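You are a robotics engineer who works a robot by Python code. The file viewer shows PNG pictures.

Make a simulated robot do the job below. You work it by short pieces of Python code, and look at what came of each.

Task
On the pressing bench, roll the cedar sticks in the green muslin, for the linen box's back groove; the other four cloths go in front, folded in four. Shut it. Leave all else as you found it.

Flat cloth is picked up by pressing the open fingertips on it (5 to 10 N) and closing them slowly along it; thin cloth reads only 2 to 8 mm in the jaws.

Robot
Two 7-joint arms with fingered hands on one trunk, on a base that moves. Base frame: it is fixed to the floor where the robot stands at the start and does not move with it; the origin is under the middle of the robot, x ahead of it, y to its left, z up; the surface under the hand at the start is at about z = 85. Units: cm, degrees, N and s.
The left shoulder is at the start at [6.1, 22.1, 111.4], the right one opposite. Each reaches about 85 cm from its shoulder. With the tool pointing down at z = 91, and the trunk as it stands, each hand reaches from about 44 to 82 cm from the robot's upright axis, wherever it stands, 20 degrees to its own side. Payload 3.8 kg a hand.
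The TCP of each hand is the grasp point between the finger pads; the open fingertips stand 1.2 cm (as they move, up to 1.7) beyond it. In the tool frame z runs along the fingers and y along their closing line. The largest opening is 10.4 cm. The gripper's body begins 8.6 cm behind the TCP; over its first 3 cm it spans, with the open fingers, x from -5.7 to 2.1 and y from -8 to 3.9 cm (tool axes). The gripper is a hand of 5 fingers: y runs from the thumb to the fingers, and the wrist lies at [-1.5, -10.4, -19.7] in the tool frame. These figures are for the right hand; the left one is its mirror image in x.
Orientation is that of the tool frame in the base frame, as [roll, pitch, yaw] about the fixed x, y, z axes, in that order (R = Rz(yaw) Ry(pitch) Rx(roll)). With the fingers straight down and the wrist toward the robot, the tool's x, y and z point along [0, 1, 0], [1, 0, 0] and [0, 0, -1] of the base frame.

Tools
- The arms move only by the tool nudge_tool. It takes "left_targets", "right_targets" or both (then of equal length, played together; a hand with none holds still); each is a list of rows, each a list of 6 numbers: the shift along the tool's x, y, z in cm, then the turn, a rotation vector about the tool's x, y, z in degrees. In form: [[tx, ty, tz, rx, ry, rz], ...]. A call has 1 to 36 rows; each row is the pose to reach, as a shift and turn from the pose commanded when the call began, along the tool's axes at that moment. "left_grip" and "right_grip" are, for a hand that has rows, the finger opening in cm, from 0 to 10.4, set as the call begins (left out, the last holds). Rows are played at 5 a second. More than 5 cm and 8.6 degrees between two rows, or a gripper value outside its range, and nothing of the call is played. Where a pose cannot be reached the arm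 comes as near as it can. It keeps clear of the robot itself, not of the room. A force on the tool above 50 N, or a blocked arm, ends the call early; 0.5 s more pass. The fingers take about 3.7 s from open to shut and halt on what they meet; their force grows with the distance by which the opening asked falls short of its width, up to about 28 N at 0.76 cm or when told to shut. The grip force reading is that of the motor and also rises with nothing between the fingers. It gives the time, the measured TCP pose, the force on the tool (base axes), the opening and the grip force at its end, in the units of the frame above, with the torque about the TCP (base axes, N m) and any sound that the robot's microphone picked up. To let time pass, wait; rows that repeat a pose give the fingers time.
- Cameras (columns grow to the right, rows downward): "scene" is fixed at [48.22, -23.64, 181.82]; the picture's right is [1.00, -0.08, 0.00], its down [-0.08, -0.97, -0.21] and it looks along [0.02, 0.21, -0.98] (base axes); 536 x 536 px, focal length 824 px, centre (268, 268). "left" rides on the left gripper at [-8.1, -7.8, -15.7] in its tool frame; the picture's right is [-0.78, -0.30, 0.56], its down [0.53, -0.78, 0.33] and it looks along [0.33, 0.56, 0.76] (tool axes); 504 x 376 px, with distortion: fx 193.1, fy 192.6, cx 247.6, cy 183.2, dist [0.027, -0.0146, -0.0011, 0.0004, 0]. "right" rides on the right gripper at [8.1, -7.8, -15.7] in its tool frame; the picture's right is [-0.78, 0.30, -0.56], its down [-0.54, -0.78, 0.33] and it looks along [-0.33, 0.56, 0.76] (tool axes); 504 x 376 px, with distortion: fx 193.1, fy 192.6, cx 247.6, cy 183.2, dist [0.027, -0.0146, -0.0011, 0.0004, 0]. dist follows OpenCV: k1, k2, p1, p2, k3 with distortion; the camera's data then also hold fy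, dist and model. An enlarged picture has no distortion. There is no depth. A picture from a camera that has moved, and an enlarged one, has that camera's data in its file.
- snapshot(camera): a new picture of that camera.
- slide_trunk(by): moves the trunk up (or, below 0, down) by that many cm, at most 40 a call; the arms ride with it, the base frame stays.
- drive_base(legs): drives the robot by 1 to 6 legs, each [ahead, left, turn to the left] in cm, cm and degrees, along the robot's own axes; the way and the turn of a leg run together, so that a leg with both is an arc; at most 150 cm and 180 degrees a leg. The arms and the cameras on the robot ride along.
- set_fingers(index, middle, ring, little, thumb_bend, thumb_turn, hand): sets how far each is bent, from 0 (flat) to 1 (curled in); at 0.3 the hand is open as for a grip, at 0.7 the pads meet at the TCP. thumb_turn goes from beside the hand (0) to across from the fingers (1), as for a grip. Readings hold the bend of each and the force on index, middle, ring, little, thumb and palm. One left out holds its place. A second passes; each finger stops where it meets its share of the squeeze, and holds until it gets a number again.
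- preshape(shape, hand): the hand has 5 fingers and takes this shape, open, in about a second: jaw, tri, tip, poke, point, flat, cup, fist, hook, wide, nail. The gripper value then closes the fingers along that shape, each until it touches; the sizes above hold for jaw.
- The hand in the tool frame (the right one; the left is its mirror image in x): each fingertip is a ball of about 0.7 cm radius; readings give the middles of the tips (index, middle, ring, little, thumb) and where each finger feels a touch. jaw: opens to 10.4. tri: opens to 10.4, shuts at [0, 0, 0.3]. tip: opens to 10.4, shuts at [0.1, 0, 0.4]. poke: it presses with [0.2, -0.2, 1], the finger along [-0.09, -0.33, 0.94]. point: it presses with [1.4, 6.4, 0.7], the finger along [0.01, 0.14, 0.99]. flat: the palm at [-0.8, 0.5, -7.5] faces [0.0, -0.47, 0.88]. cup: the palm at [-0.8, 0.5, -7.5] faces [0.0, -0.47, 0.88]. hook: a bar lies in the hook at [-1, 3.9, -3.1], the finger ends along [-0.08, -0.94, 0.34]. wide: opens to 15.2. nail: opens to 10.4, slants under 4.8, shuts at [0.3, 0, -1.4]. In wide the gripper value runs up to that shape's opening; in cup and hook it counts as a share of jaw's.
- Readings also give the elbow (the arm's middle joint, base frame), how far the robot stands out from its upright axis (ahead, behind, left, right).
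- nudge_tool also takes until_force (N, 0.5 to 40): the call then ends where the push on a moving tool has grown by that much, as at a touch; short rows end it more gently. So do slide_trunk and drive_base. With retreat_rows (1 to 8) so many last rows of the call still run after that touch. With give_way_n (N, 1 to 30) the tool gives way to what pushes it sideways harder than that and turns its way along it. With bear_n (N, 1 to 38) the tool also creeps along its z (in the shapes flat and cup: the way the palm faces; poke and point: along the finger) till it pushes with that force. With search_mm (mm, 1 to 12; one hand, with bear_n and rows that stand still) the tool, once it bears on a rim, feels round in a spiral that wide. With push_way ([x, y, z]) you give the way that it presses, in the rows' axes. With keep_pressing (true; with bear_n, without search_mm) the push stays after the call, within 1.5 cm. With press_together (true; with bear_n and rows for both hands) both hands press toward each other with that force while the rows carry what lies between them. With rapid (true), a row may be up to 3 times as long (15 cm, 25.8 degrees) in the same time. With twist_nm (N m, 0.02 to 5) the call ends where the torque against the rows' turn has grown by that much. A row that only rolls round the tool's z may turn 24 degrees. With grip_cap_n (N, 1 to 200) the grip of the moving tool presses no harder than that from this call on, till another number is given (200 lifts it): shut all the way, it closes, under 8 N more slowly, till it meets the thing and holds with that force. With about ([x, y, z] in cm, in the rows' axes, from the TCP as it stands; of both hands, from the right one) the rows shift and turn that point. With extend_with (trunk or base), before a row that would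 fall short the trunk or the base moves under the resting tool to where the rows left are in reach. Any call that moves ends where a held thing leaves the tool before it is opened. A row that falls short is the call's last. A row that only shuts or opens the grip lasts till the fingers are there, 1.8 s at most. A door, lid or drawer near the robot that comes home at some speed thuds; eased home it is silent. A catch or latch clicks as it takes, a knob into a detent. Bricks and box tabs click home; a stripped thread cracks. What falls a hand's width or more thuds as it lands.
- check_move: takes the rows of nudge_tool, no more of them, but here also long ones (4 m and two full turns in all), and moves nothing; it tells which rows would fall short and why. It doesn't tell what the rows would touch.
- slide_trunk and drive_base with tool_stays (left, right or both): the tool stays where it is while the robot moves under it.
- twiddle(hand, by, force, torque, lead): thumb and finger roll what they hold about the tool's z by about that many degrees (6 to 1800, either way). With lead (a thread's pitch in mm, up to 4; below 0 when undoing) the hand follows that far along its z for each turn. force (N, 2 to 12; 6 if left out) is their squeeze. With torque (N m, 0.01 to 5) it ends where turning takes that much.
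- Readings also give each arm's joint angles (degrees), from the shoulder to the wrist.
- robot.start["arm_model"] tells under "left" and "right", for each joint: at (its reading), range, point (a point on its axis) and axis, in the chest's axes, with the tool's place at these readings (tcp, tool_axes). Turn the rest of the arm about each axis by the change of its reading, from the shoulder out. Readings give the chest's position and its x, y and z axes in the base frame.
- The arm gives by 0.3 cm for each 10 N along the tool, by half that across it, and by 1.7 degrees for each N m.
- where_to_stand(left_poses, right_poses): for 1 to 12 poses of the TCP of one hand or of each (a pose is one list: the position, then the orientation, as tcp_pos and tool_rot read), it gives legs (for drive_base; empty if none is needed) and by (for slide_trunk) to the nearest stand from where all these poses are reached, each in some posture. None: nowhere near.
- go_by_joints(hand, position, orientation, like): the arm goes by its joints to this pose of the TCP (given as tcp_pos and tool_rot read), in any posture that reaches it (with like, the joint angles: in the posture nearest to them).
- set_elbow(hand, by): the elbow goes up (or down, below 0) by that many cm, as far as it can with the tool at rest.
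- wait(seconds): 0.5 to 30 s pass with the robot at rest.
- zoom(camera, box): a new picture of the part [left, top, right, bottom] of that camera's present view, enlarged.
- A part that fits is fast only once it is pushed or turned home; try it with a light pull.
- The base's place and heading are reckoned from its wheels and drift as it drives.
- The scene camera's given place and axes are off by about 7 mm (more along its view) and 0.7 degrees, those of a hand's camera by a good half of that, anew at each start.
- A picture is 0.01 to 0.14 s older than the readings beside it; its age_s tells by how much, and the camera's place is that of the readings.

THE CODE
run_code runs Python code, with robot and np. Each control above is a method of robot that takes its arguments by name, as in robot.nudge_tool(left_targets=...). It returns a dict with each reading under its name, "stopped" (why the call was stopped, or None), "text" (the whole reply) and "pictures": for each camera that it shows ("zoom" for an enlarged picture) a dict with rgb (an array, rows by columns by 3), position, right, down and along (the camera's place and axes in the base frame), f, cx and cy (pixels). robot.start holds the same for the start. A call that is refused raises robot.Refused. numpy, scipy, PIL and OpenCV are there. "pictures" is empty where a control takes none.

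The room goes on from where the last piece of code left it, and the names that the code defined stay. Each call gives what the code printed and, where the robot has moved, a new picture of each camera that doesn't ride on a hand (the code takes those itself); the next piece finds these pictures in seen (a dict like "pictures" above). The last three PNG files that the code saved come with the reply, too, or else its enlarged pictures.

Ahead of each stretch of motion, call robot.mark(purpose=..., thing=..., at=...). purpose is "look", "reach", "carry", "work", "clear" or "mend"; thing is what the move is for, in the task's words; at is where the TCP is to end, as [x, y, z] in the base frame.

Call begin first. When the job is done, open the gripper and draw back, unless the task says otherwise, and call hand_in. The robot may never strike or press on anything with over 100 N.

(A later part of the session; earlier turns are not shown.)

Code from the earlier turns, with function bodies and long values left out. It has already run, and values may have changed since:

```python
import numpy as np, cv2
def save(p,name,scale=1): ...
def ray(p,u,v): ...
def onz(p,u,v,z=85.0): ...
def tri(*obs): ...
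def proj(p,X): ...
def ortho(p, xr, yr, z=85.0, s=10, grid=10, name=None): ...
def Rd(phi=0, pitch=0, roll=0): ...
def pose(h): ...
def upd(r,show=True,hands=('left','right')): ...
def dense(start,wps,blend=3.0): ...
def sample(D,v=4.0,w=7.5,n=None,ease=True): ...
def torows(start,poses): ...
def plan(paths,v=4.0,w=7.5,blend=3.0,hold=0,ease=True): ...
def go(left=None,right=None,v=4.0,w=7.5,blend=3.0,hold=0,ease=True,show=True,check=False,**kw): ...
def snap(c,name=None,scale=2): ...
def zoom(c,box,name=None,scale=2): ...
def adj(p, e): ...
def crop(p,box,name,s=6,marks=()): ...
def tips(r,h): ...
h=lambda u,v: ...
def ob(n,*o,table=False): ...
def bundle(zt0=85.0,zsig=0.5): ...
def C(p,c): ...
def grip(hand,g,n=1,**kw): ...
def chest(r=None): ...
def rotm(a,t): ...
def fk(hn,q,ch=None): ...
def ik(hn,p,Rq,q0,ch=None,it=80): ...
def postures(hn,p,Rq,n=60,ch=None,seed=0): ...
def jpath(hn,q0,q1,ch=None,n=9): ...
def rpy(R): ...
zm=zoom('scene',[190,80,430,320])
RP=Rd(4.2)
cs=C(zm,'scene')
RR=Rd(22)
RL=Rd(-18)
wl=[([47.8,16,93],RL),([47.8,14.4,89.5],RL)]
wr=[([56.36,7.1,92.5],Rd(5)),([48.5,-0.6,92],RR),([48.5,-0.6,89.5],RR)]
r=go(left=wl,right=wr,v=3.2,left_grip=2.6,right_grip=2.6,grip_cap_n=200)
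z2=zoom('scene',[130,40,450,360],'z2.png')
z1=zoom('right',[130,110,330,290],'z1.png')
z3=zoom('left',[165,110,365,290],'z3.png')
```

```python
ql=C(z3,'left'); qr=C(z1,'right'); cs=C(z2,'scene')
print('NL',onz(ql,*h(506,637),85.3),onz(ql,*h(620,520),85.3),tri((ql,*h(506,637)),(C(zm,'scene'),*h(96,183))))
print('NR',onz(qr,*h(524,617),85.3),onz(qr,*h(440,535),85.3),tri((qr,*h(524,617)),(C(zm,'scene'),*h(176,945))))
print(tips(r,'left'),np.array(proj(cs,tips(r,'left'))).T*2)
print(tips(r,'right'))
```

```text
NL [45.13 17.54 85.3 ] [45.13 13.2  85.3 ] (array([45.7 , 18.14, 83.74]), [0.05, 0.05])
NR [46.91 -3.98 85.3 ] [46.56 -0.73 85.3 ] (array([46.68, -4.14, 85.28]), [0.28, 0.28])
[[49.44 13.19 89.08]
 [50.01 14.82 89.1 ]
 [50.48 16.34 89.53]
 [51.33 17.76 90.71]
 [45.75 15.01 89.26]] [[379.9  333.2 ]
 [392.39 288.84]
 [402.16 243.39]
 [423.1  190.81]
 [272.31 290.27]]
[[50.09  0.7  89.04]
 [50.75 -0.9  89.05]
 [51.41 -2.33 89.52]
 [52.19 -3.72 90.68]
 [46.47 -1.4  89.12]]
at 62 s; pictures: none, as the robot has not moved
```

```python
r=go(left=[([47.5,14.4,86.9],RL)],right=[([48.95,-0.6,86.9],RR)],v=1.0)
r=upd(robot.nudge_tool(left_targets=[[0]*6]*6,right_targets=[[0]*6]*6,bear_n=6))
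print(r['left_fingertips'],r['right_fingertips'])
z1=zoom('right',[170,150,330,290],'z1.png'); z3=zoom('left',[165,150,325,290],'z3.png')
```

```text
t 62.9 stopped: None
  left [47.46 14.37 86.93] [179.9   0.3  71.9] F [0.2 0.  0.4] gap 2.6 gf 0.0 ff [0.0, 0.0, 0.0, 0.0, 0.1, 0.0]
  right [48.93 -0.64 86.88] [180.    0.1 111.9] F [0.3 0.1 0. ] gap 2.58 gf 0.0 ff [0.0, 0.1, 0.0, 0.0, 0.0, 0.0]
  >> left joints allow a turn about the tool's z of: [220.0, -120.0]
  >> right joints allow a turn about the tool's z of: [130.0, -200.0]
t 64.6 stopped: None
  left [47.48 14.33 85.92] [179.9   0.3  71.9] F [0.  0.2 6.6] gap 2.69 gf 0.0 ff [0.0, 0.1, 0.0, 0.0, 0.1, 0.0]
  right [48.92 -0.63 86.56] [179.8   0.1 111.9] F [ 0.6 -0.7  6.2] gap 2.74 gf 0.0 ff [0.6, 0.1, 0.0, 0.0, 0.0, 0.0]
  >> left joints allow a turn about the tool's z of: [40.0, -120.0]
  >> right joints allow a turn about the tool's z of: [130.0, -200.0]
[[-0.66, 2.02, 0.43], [1.07, 2.05, 0.42], [2.66, 2.02, 0.0], [4.28, 2.39, -1.17], [-0.07, -2.06, 0.26]] [[0.59, 1.98, 0.45], [-1.14, 2.0, 0.44], [-2.71, 2.08, -0.03], [-4.29, 2.28, -1.19], [-0.01, -2.16, 0.37]]
at 65 s; pictures: scene, z1.png, z3.png
```

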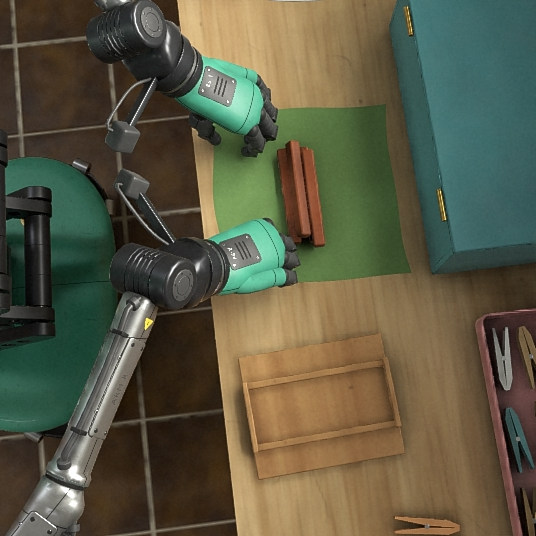

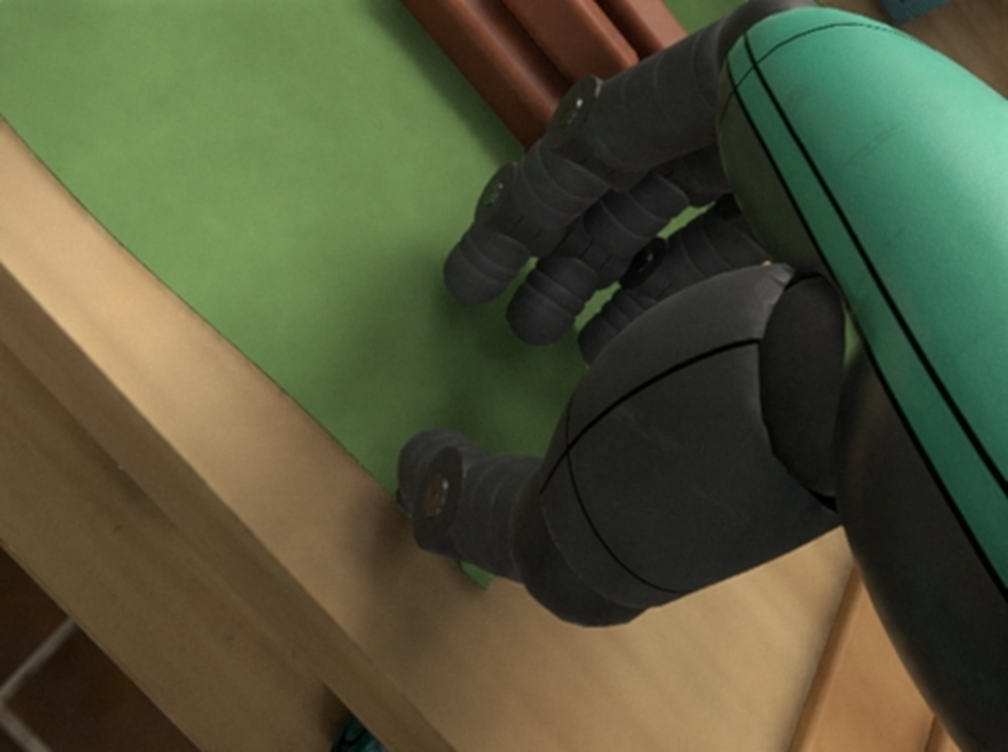

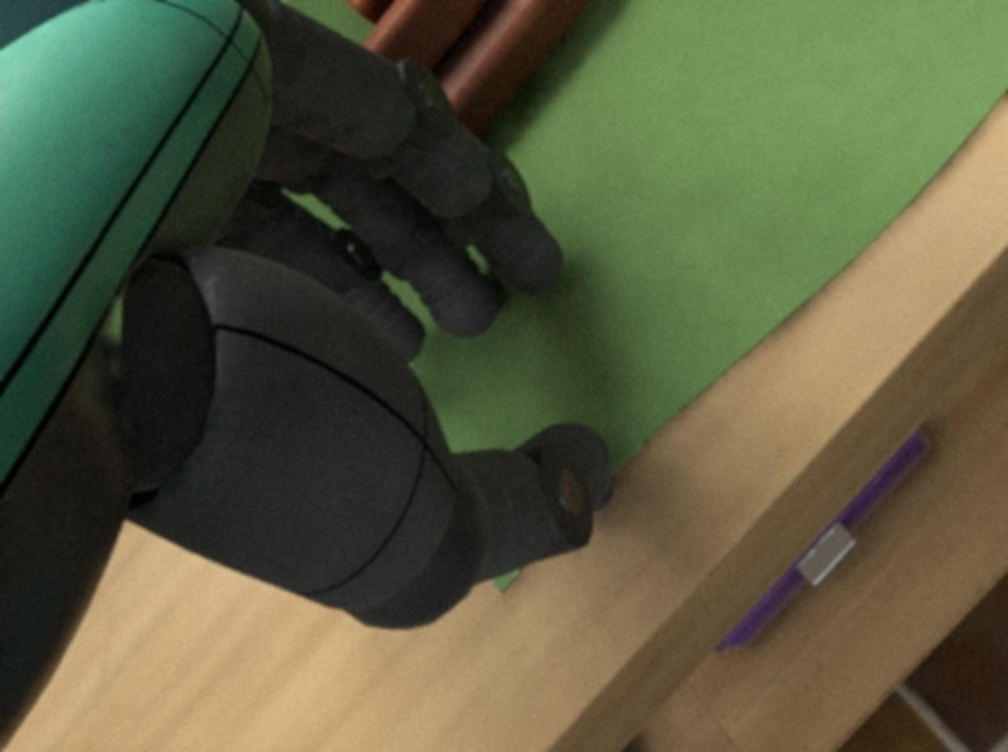

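```python
print(r['text'])
z2=zoom('scene',[220,120,360,260],'z2.png'); z1=zoom('right',[170,90,330,230],'z1.png'); z3=zoom('left',[190,70,390,230],'z3.png')
```

```text
t: 64.6
left_tcp_pos: [47.48, 14.33, 85.92]
left_tool_rot: [179.9, 0.3, 71.9]
left_contact_force: [0.0, 0.2, 6.6]
left_mean force: [0.09, 0.04, 2.68]
left_wrist_torque: [0.05, 0.14, 0.0]
left_finger_gap: 2.69
left_gripper_force: 0.0
left_shape: jaw
left_bend: [0.6, 0.6, 0.6, 0.6, 0.59, 1.0]
left_finger forces: [0.0, 0.1, 0.0, 0.0, 0.1, 0.0]
left_fingertips: [[-0.66, 2.02, 0.43], [1.07, 2.05, 0.42], [2.66, 2.02, 0.0], [4.28, 2.39, -1.17], [-0.07, -2.06, 0.26]]
left_joint angles: [116.2, 36.4, -116.2, 121.3, 53.3, -57.4, 81.7]
left_elbow: [30.59, 49.1, 117.0]
right_tcp_pos: [48.92, -0.63, 86.56]
right_tool_rot: [179.8, 0.1, 111.9]
right_contact_force: [0.6, -0.7, 6.2]
right_mean force: [0.46, -0.53, 4.6]
right_wrist_torque: [-0.01, 0.07, 0.01]
right_finger_gap: 2.74
right_gripper_force: 0.0
right_shape: jaw
right_bend: [0.6, 0.6, 0.6, 0.6, 0.59, 1.0]
right_finger forces: [0.6, 0.1, 0.0, 0.0, 0.0, 0.0]
right_fingertips: [[0.59, 1.98, 0.45], [-1.14, 2.0, 0.44], [-2.71, 2.08, -0.03], [-4.29, 2.28, -1.19], [-0.01, -2.16, 0.37]]
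right_touch: [[0.99, 2.08, 1.24], -, -, -, -]
right_joint angles: [78.8, 59.2, -76.3, 124.3, 51.9, -65.1, 47.2]
right_elbow: [22.59, -34.0, 105.7]
left joints allow a turn about the tool's z of: [40.0, -120.0]
right joints allow a turn about the tool's z of: [130.0, -200.0]
trunk travel left (down, up): [-19.5, 26.1]
robot x, y, heading: [0.53, 11.68, -0.3]
stands out: [55.0, 32.0, 44.0, 53.0]
chest position: [2.12, 11.74, 112.08]
chest axes: [[0.9841, 0.0009, -0.1777], [-0.0009, 1.0, 0.0], [0.1777, 0.0002, 0.9841]]
at 65 s; pictures: z2.png, z1.png, z3.png
```

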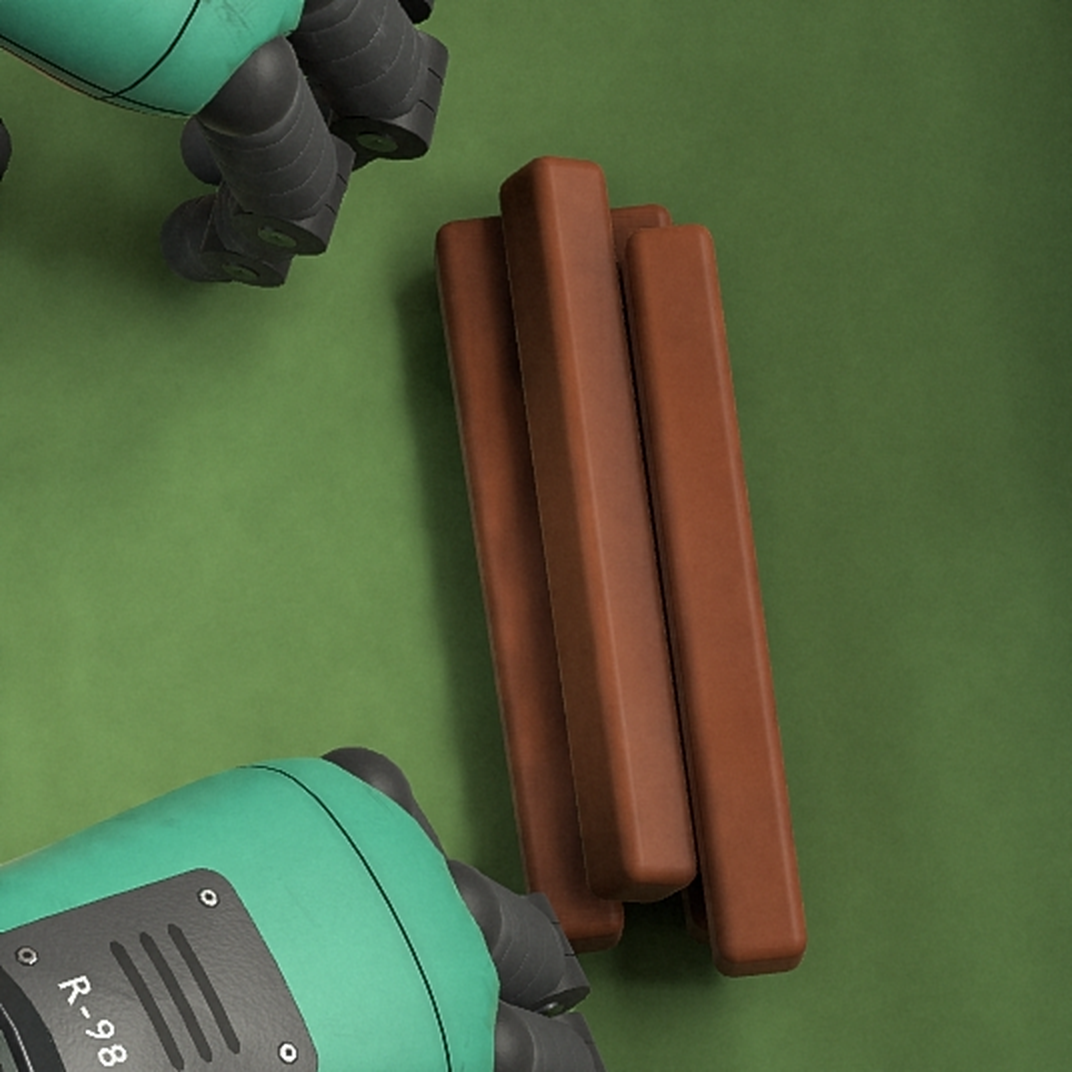

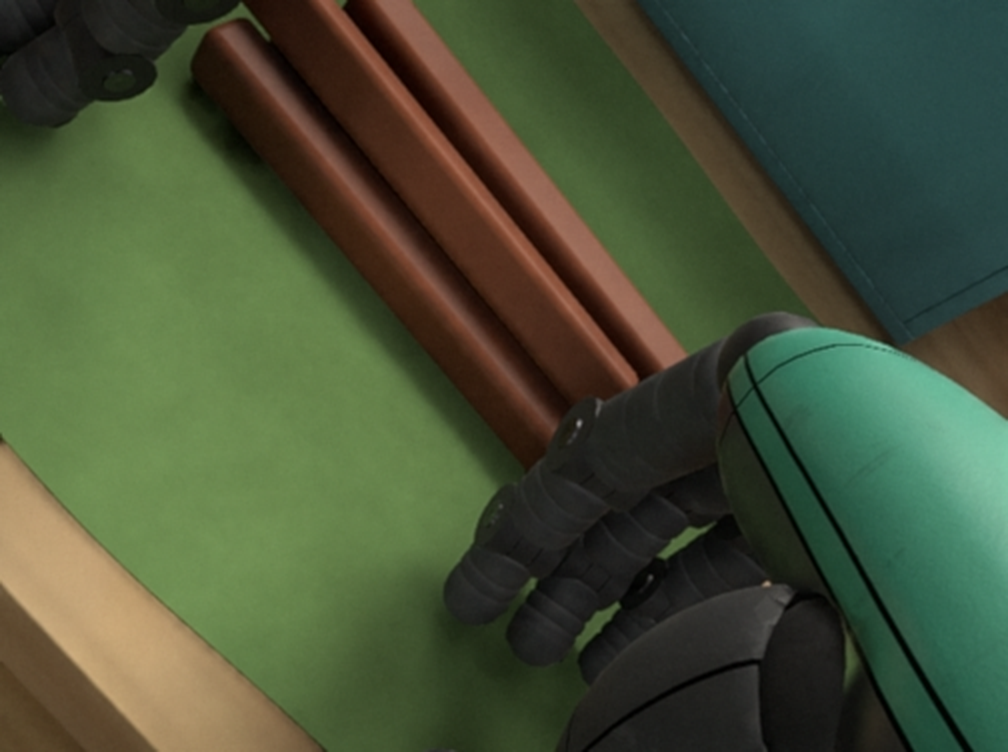

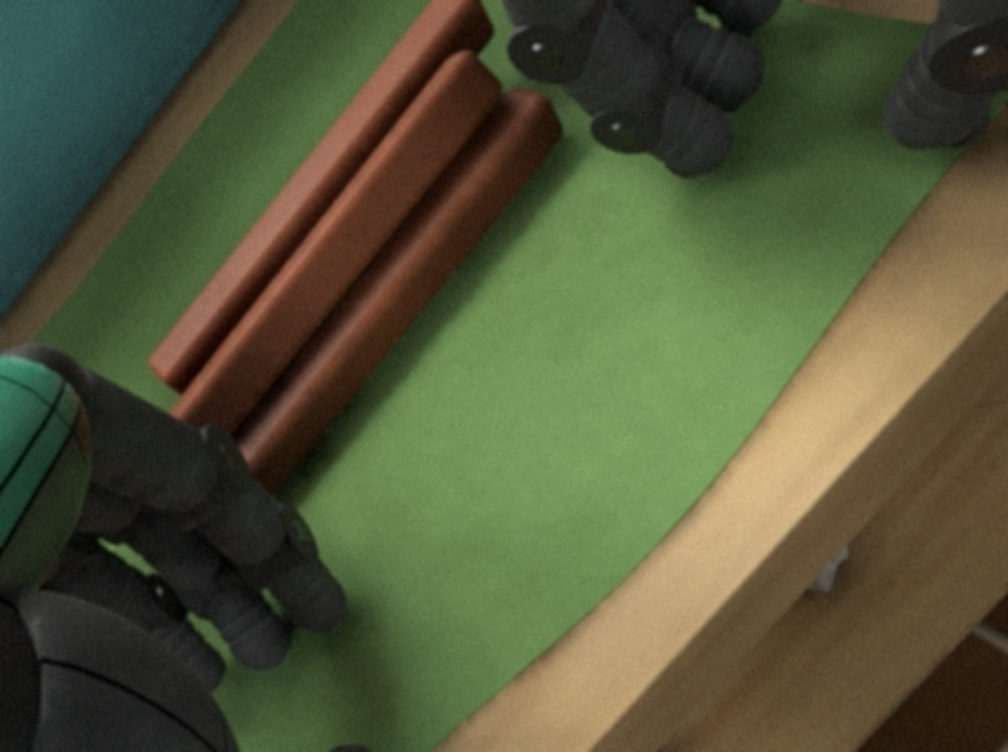

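```python
r=grip('both',0,n=5,bear_n=6)
print(r['left_fingertips'],r['right_fingertips'])
z1=zoom('right',[170,150,330,290],'z1.png'); z3=zoom('left',[165,150,325,290],'z3.png'); z2=zoom('scene',[170,80,410,320],'z2.png')
```

```text
t 67.5 stopped: None
  left [47.58 14.33 85.84] [179.6   0.3  71.9] F [0.5 0.6 6.4] gap 0.0 gf 28.5 ff [0.1, 0.0, 0.0, 0.0, 0.1, 0.0]
  right [48.98 -0.54 86.64] [179.7   0.2 111.9] F [0.7 0.3 5.7] gap 0.0 gf 27.9 ff [0.0, 0.0, 0.0, 0.1, 0.0, 0.1]
  >> left joints allow a turn about the tool's z of: [40.0, -120.0]
  >> right joints allow a turn about the tool's z of: [130.0, -200.0]
[[-0.7, 0.17, 0.39], [1.18, -0.27, 0.25], [2.6, 0.02, 0.08], [4.24, 0.24, -1.22], [0.11, 0.61, -0.1]] [[0.58, 0.11, 0.32], [-1.27, 0.12, 0.52], [-2.8, -0.11, 0.01], [-4.31, 0.21, -1.19], [-0.22, 0.15, 0.19]]
at 69 s; pictures: scene, z1.png, z3.png, z2.png
```

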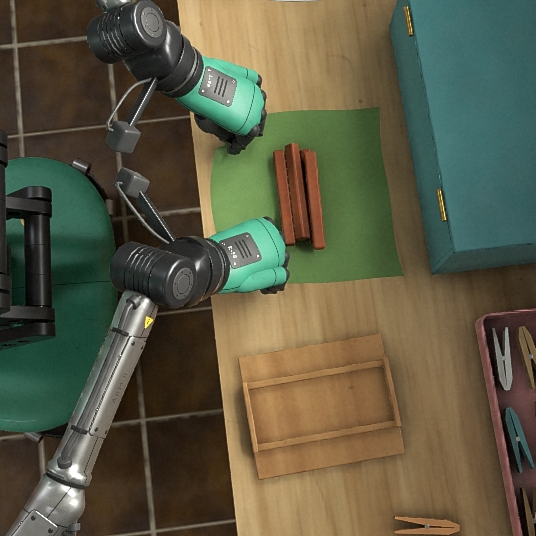

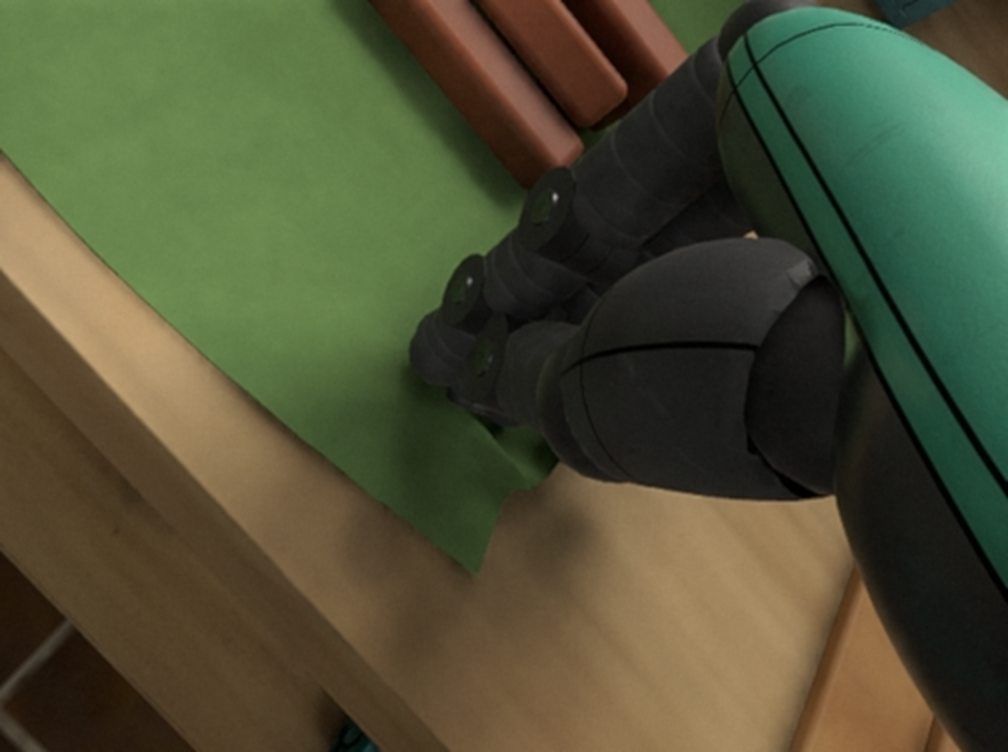

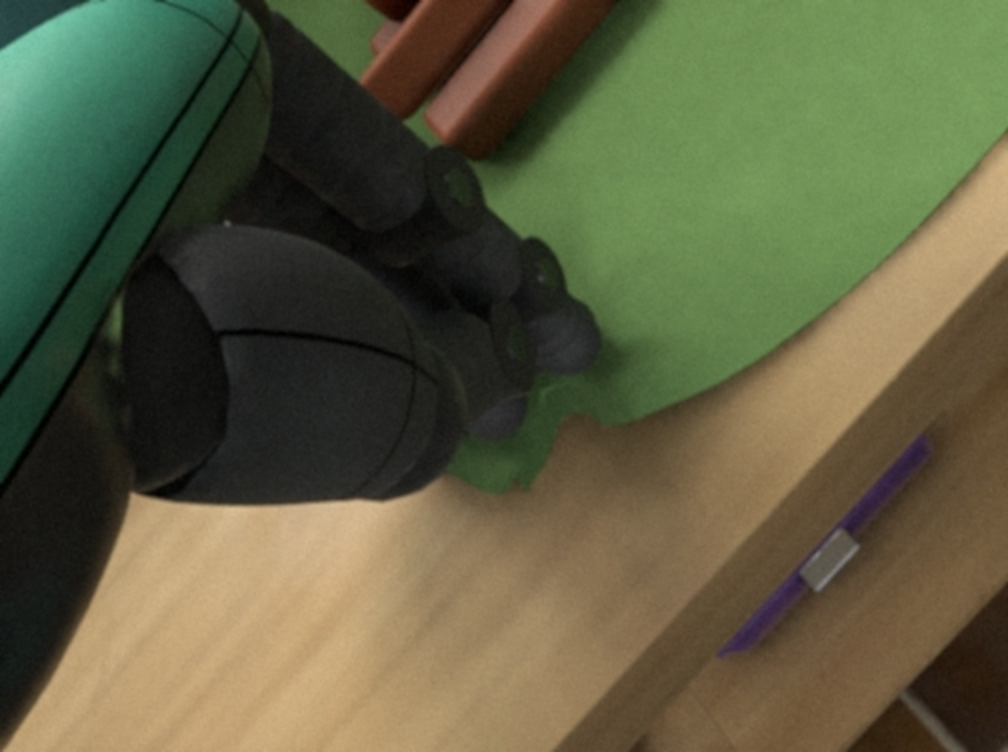

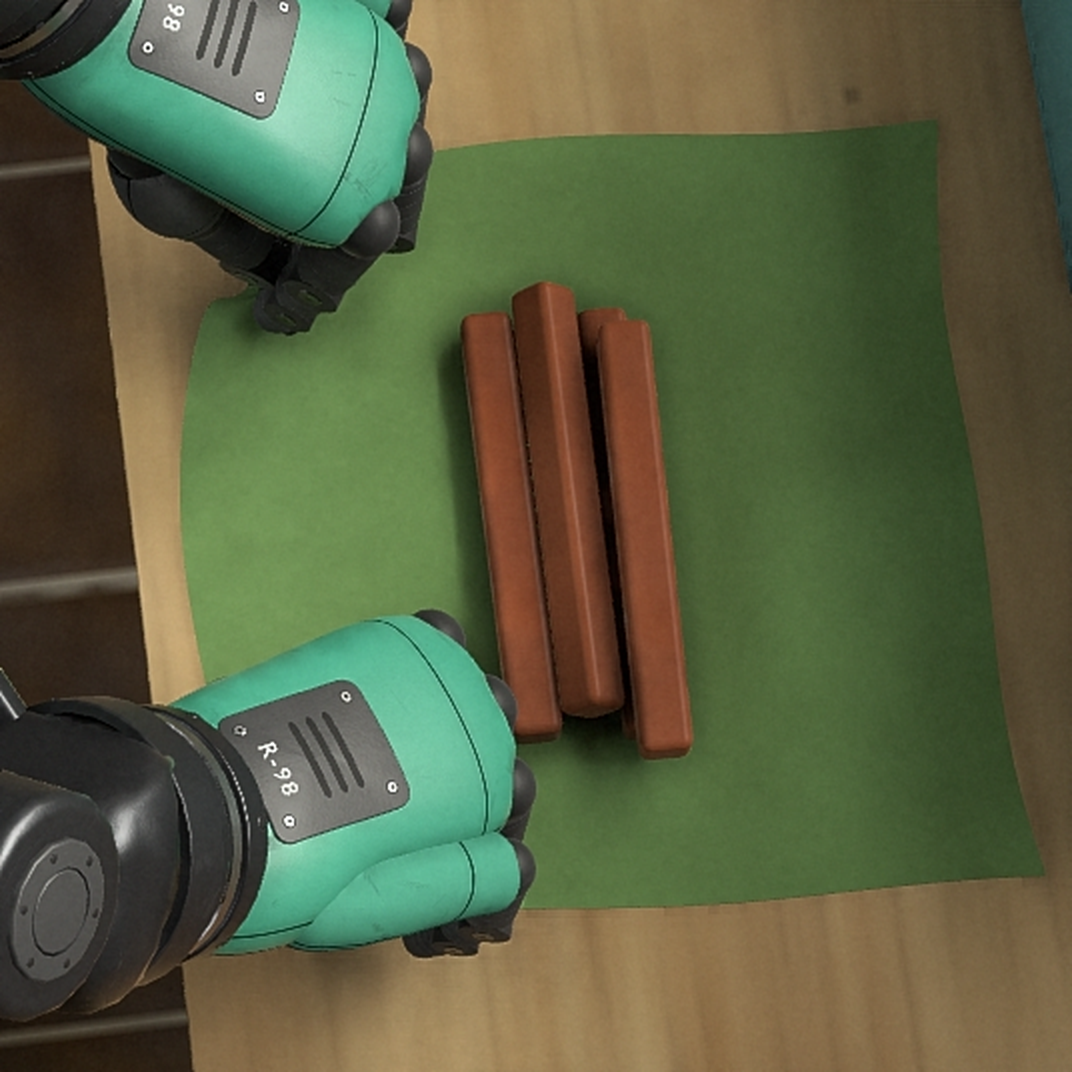

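```python
robot.mark(purpose='work',thing='green muslin',at=[57,-0.6,89])
r=go(left=[([48.6,14.4,89.0],RL)],right=[([50.0,-0.6,89.7],RR)],v=1.0)
print(r['left_fingertips'],r['right_fingertips'])
z1=zoom('right',[130,110,330,290],'z1.png'); z3=zoom('left',[165,110,365,290],'z3.png'); z2=zoom('scene',[170,80,410,320],'z2.png')
```

```text
t 71.1 stopped: None
  left [48.49 14.38 88.75] [-179.5   -0.1   71.9] F [-0.1 -0.2 -0.2] gap 0.0 gf 2.7 ff [0.0, 0.1, 0.0, 0.0, 0.0, 0.1]
  right [49.98 -0.67 89.37] [180.    0.  111.9] F [ 0.2 -0.1  0. ] gap 0.0 gf 3.0 ff [0.1, 0.1, 0.1, 0.0, 0.1, 0.0]
  >> left joints allow a turn about the tool's z of: [210.0, -120.0]
  >> right joints allow a turn about the tool's z of: [130.0, -200.0]
[[-0.91, 0.47, 0.44], [1.13, -0.17, 0.22], [2.72, 0.41, 0.04], [4.22, 0.59, -1.14], [0.0, 0.45, -0.09]] [[0.81, 0.36, 0.49], [-1.17, 0.29, 0.45], [-2.75, 0.4, -0.04], [-4.27, 0.49, -1.2], [-0.14, -0.32, 0.26]]
at 73 s; pictures: scene, z1.png, z3.png, z2.png
```

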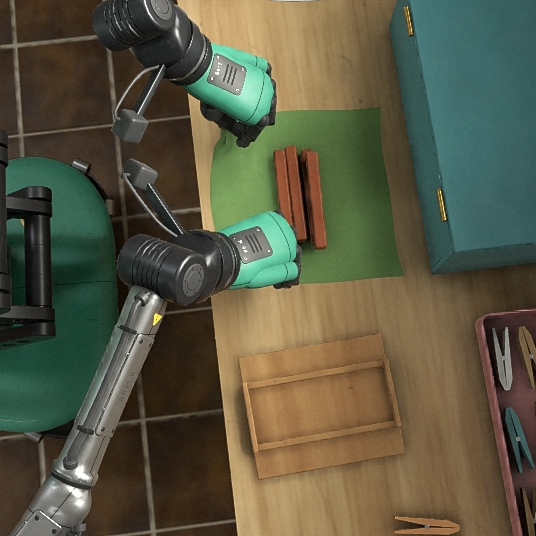

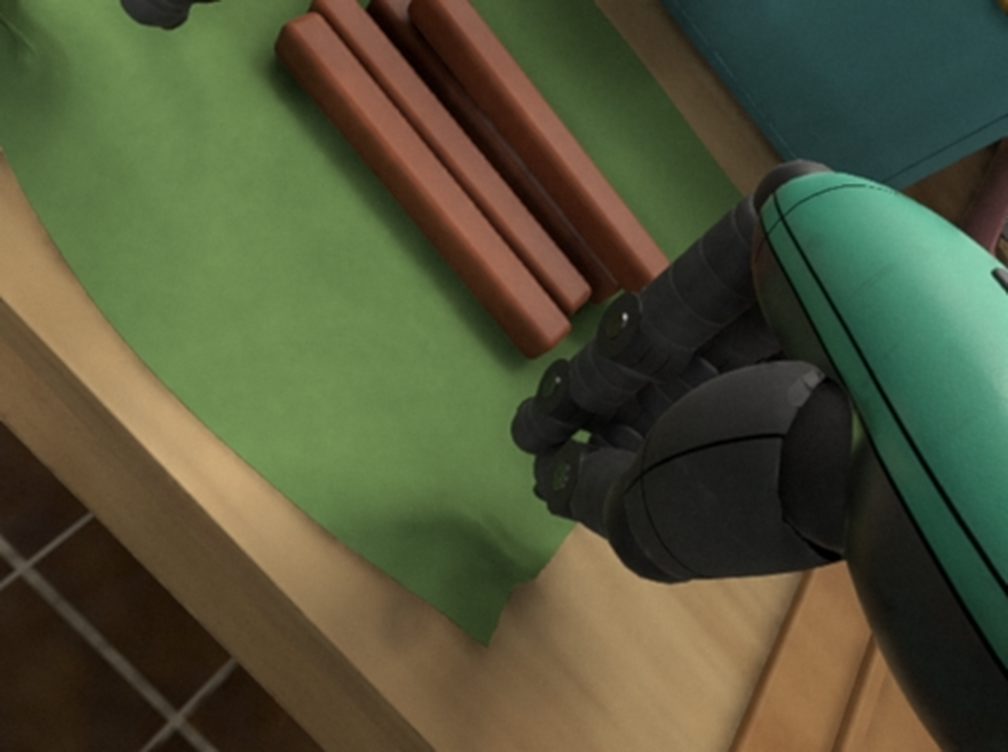

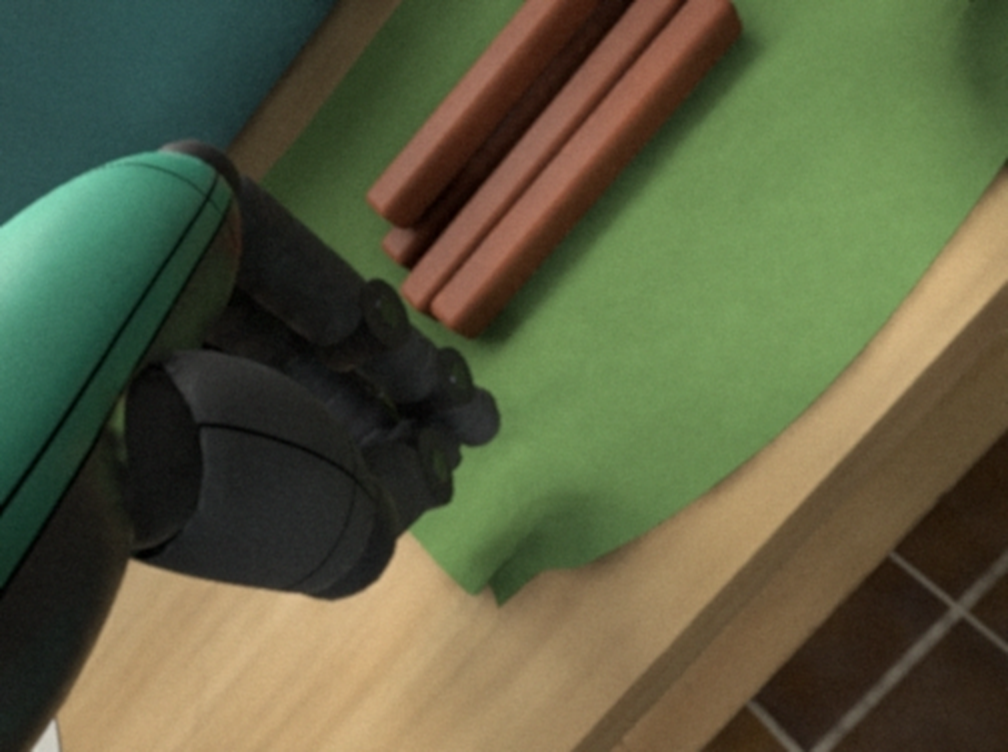

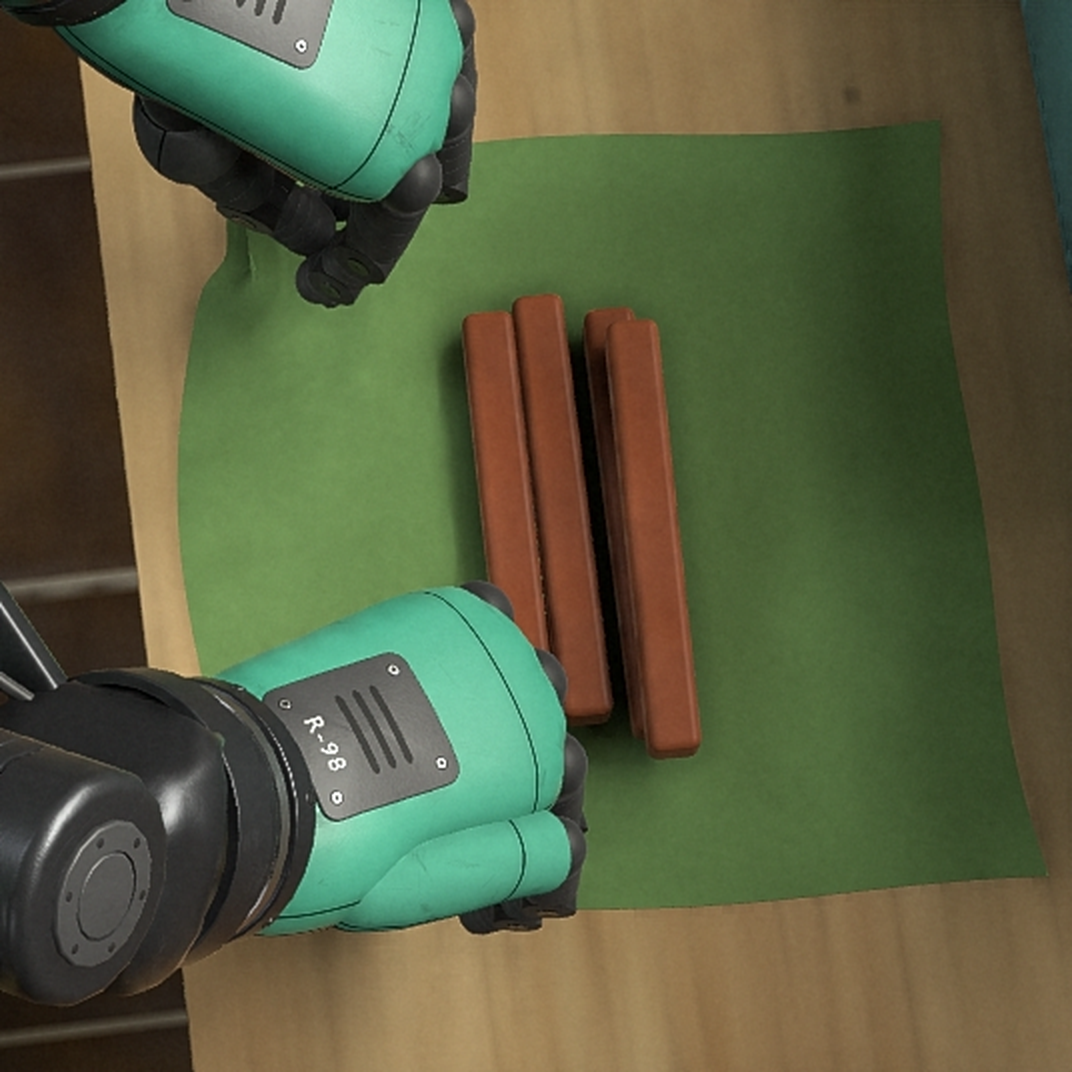

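```python
print(r['left_wrist_torque'],r['right_wrist_torque'],r['left_bend'],r['right_bend'])
ql=C(z3,'left'); qr=C(z1,'right'); cs=C(z2,'scene')
print('L corner',onz(ql,*h(500,606),84.8),onz(ql,*h(473,596),85.2),'edge',onz(ql,*h(575,568),84.7),onz(ql,*h(740,468),84.7),'side',onz(ql,*h(412,532),84.7))
print('R corner',onz(qr,*h(488,647),85.3),'edge',onz(qr,*h(350,548),85.3),'side',onz(qr,*h(537,578),85.3),onz(qr,*h(578,523),85.3))
print('sticks',[onz(cs,*h(*uv),z) for uv,z in [((487,315),86.55),((538,298),86.55),((586,712),86.55),((608,311),86.55),((633,323),87.8),((676,750),87.8)]])
print('far corners',onz(cs,*h(941,121),85.3),onz(cs,*h(1047,876),85.3),'near mid',onz(cs,*h(178,500),85.3))
a=zoom('left',[215,215,295,275],'z3.png'); b=zoom('right',[200,215,290,280],'z1.png')
```

```text
[0.01, -0.02, 0.01] [0.02, 0.03, 0.0] [0.69, 0.72, 0.71, 0.71, 0.75, 1.0] [0.68, 0.7, 0.71, 0.71, 0.7, 1.0]
L corner [46.44 17.   84.8 ] [47.  17.3 85.2] edge [45.77 14.79 84.7 ] [44.63 10.1  84.7 ] side [49.9  17.95 84.7 ]
R corner [47.17 -3.74 85.3 ] edge [46.13  0.64 85.3 ] side [49.44 -3.59 85.3 ] [51.53 -3.5  85.3 ]
sticks [array([53.71, 12.44, 86.55]), array([55.14, 12.83, 86.55]), array([55.42,  1.09, 86.55]), array([57.02, 12.32, 86.55]), array([57.54, 11.45, 87.8 ]), array([57.58, -0.44, 87.8 ])]
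far corners [66.97 17.72 85.3 ] [67.42 -4.04 85.3 ] near mid [44.94  8.21 85.3 ]
at 73 s; pictures: z3.png, z1.png
```

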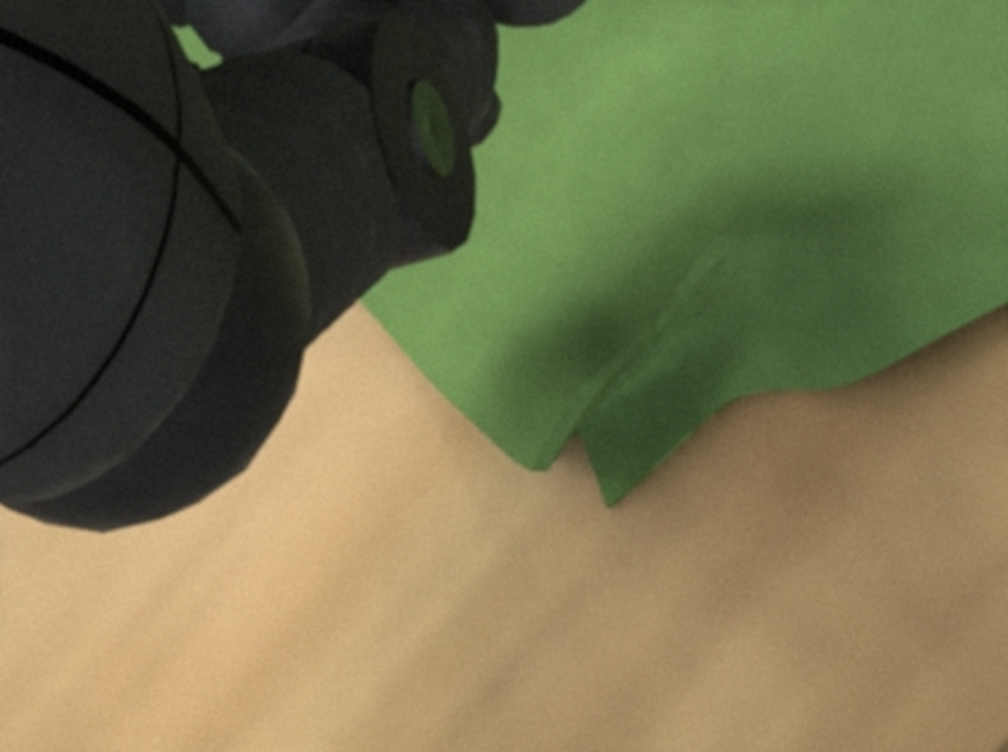

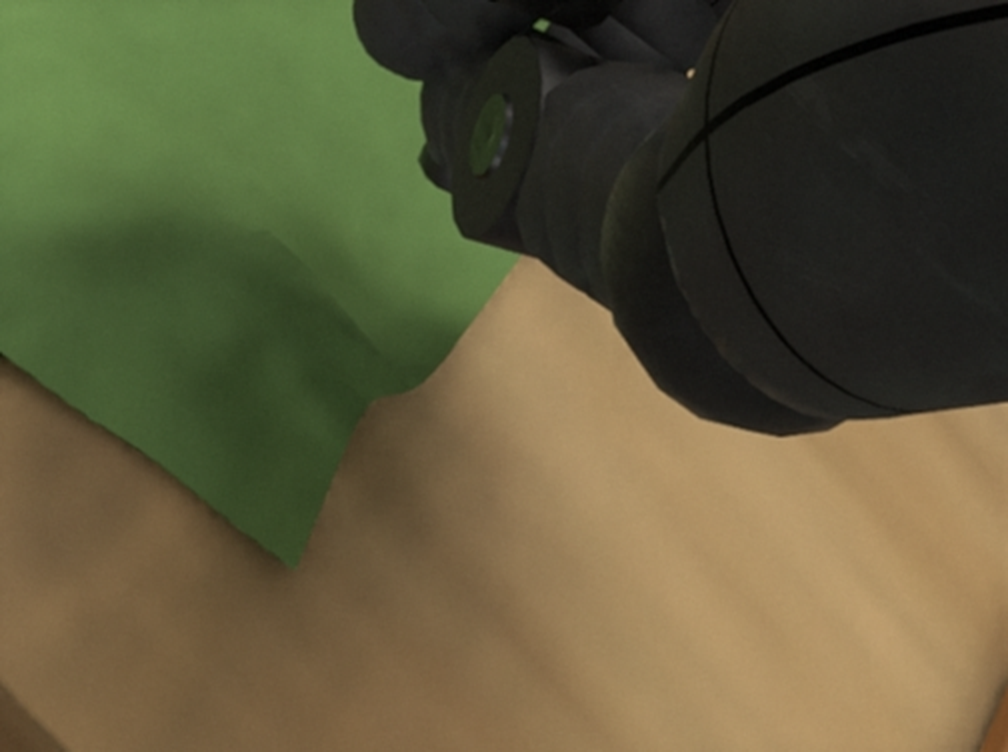

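```python
robot.mark(purpose='mend',thing='green muslin',at=[45.8,-1.7,86.6])
r=go(left=[([50.2,15.2,87.6],RL),([50.3,15.3,86.2],RL)],right=[([50.9,-1.6,88.3],RR),([51.0,-1.7,86.9],RR)],v=1.0,blend=1)
def slide(d,n,hands=('left','right'),pre=0,**kw):
    a={}
    for x in hands:
        P,Q=pose(x); dd=np.array(d[x] if isinstance(d,dict) else d,float)
        a[x+'_targets']=[[0]*6]*pre+[list(map(float,Q.inv().apply(dd*(i+1)/n)))+[0,0,0] for i in range(n)]
    r=upd(robot.nudge_tool(**a,**kw),True,hands)
    for x in hands: print('   torque',x,r[x+'_wrist_torque'],r.get(x+'_touch'))
    return r
r=slide([-5.1,0,0],13,pre=3,bear_n=4)
z2=zoom('scene',[130,80,370,320],'z2.png'); z1=zoom('right',[130,110,330,290],'z1.png'); z3=zoom('left',[165,110,365,290],'z3.png')
```

```text
t 74.8 stopped: None
  left [50.38 15.38 86.16] [-179.9   -0.2   72.4] F [-0.1 -0.1  0.3] gap 0.0 gf 2.7 ff [0.1, 0.0, 0.0, 0.0, 0.1, 0.0]
  right [51.03 -1.73 86.86] [-179.9    0.   112.4] F [0.3 0.1 0. ] gap 0.0 gf 2.5 ff [0.0, 0.1, 0.1, 0.0, 0.0, 0.0]
  >> left joints allow a turn about the tool's z of: [210.0, -120.0]
  >> right joints allow a turn about the tool's z of: [130.0, -200.0]
t 78.5 stopped: None
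  left [45.39 15.31 86.01] [179.6   0.2  72.4] F [ 1.5 -0.3  4.1] gap 0.0 gf 28.1 ff [0.0, 0.0, 0.0, 0.0, 0.0, 0.0]
  right [45.96 -1.65 86.68] [179.9   0.  112.4] F [ 1.4 -0.1  4.3] gap 0.0 gf 28.7 ff [0.0, 0.0, 0.0, 0.1, 0.1, 0.0]
  >> left joints allow a turn about the tool's z of: [40.0, -110.0]
  >> right joints allow a turn about the tool's z of: [120.0, -210.0]
   torque left [0.08, 0.06, -0.02] None
   torque right [-0.02, -0.01, 0.01] None
at 80 s; pictures: scene, z2.png, z1.png, z3.png
```

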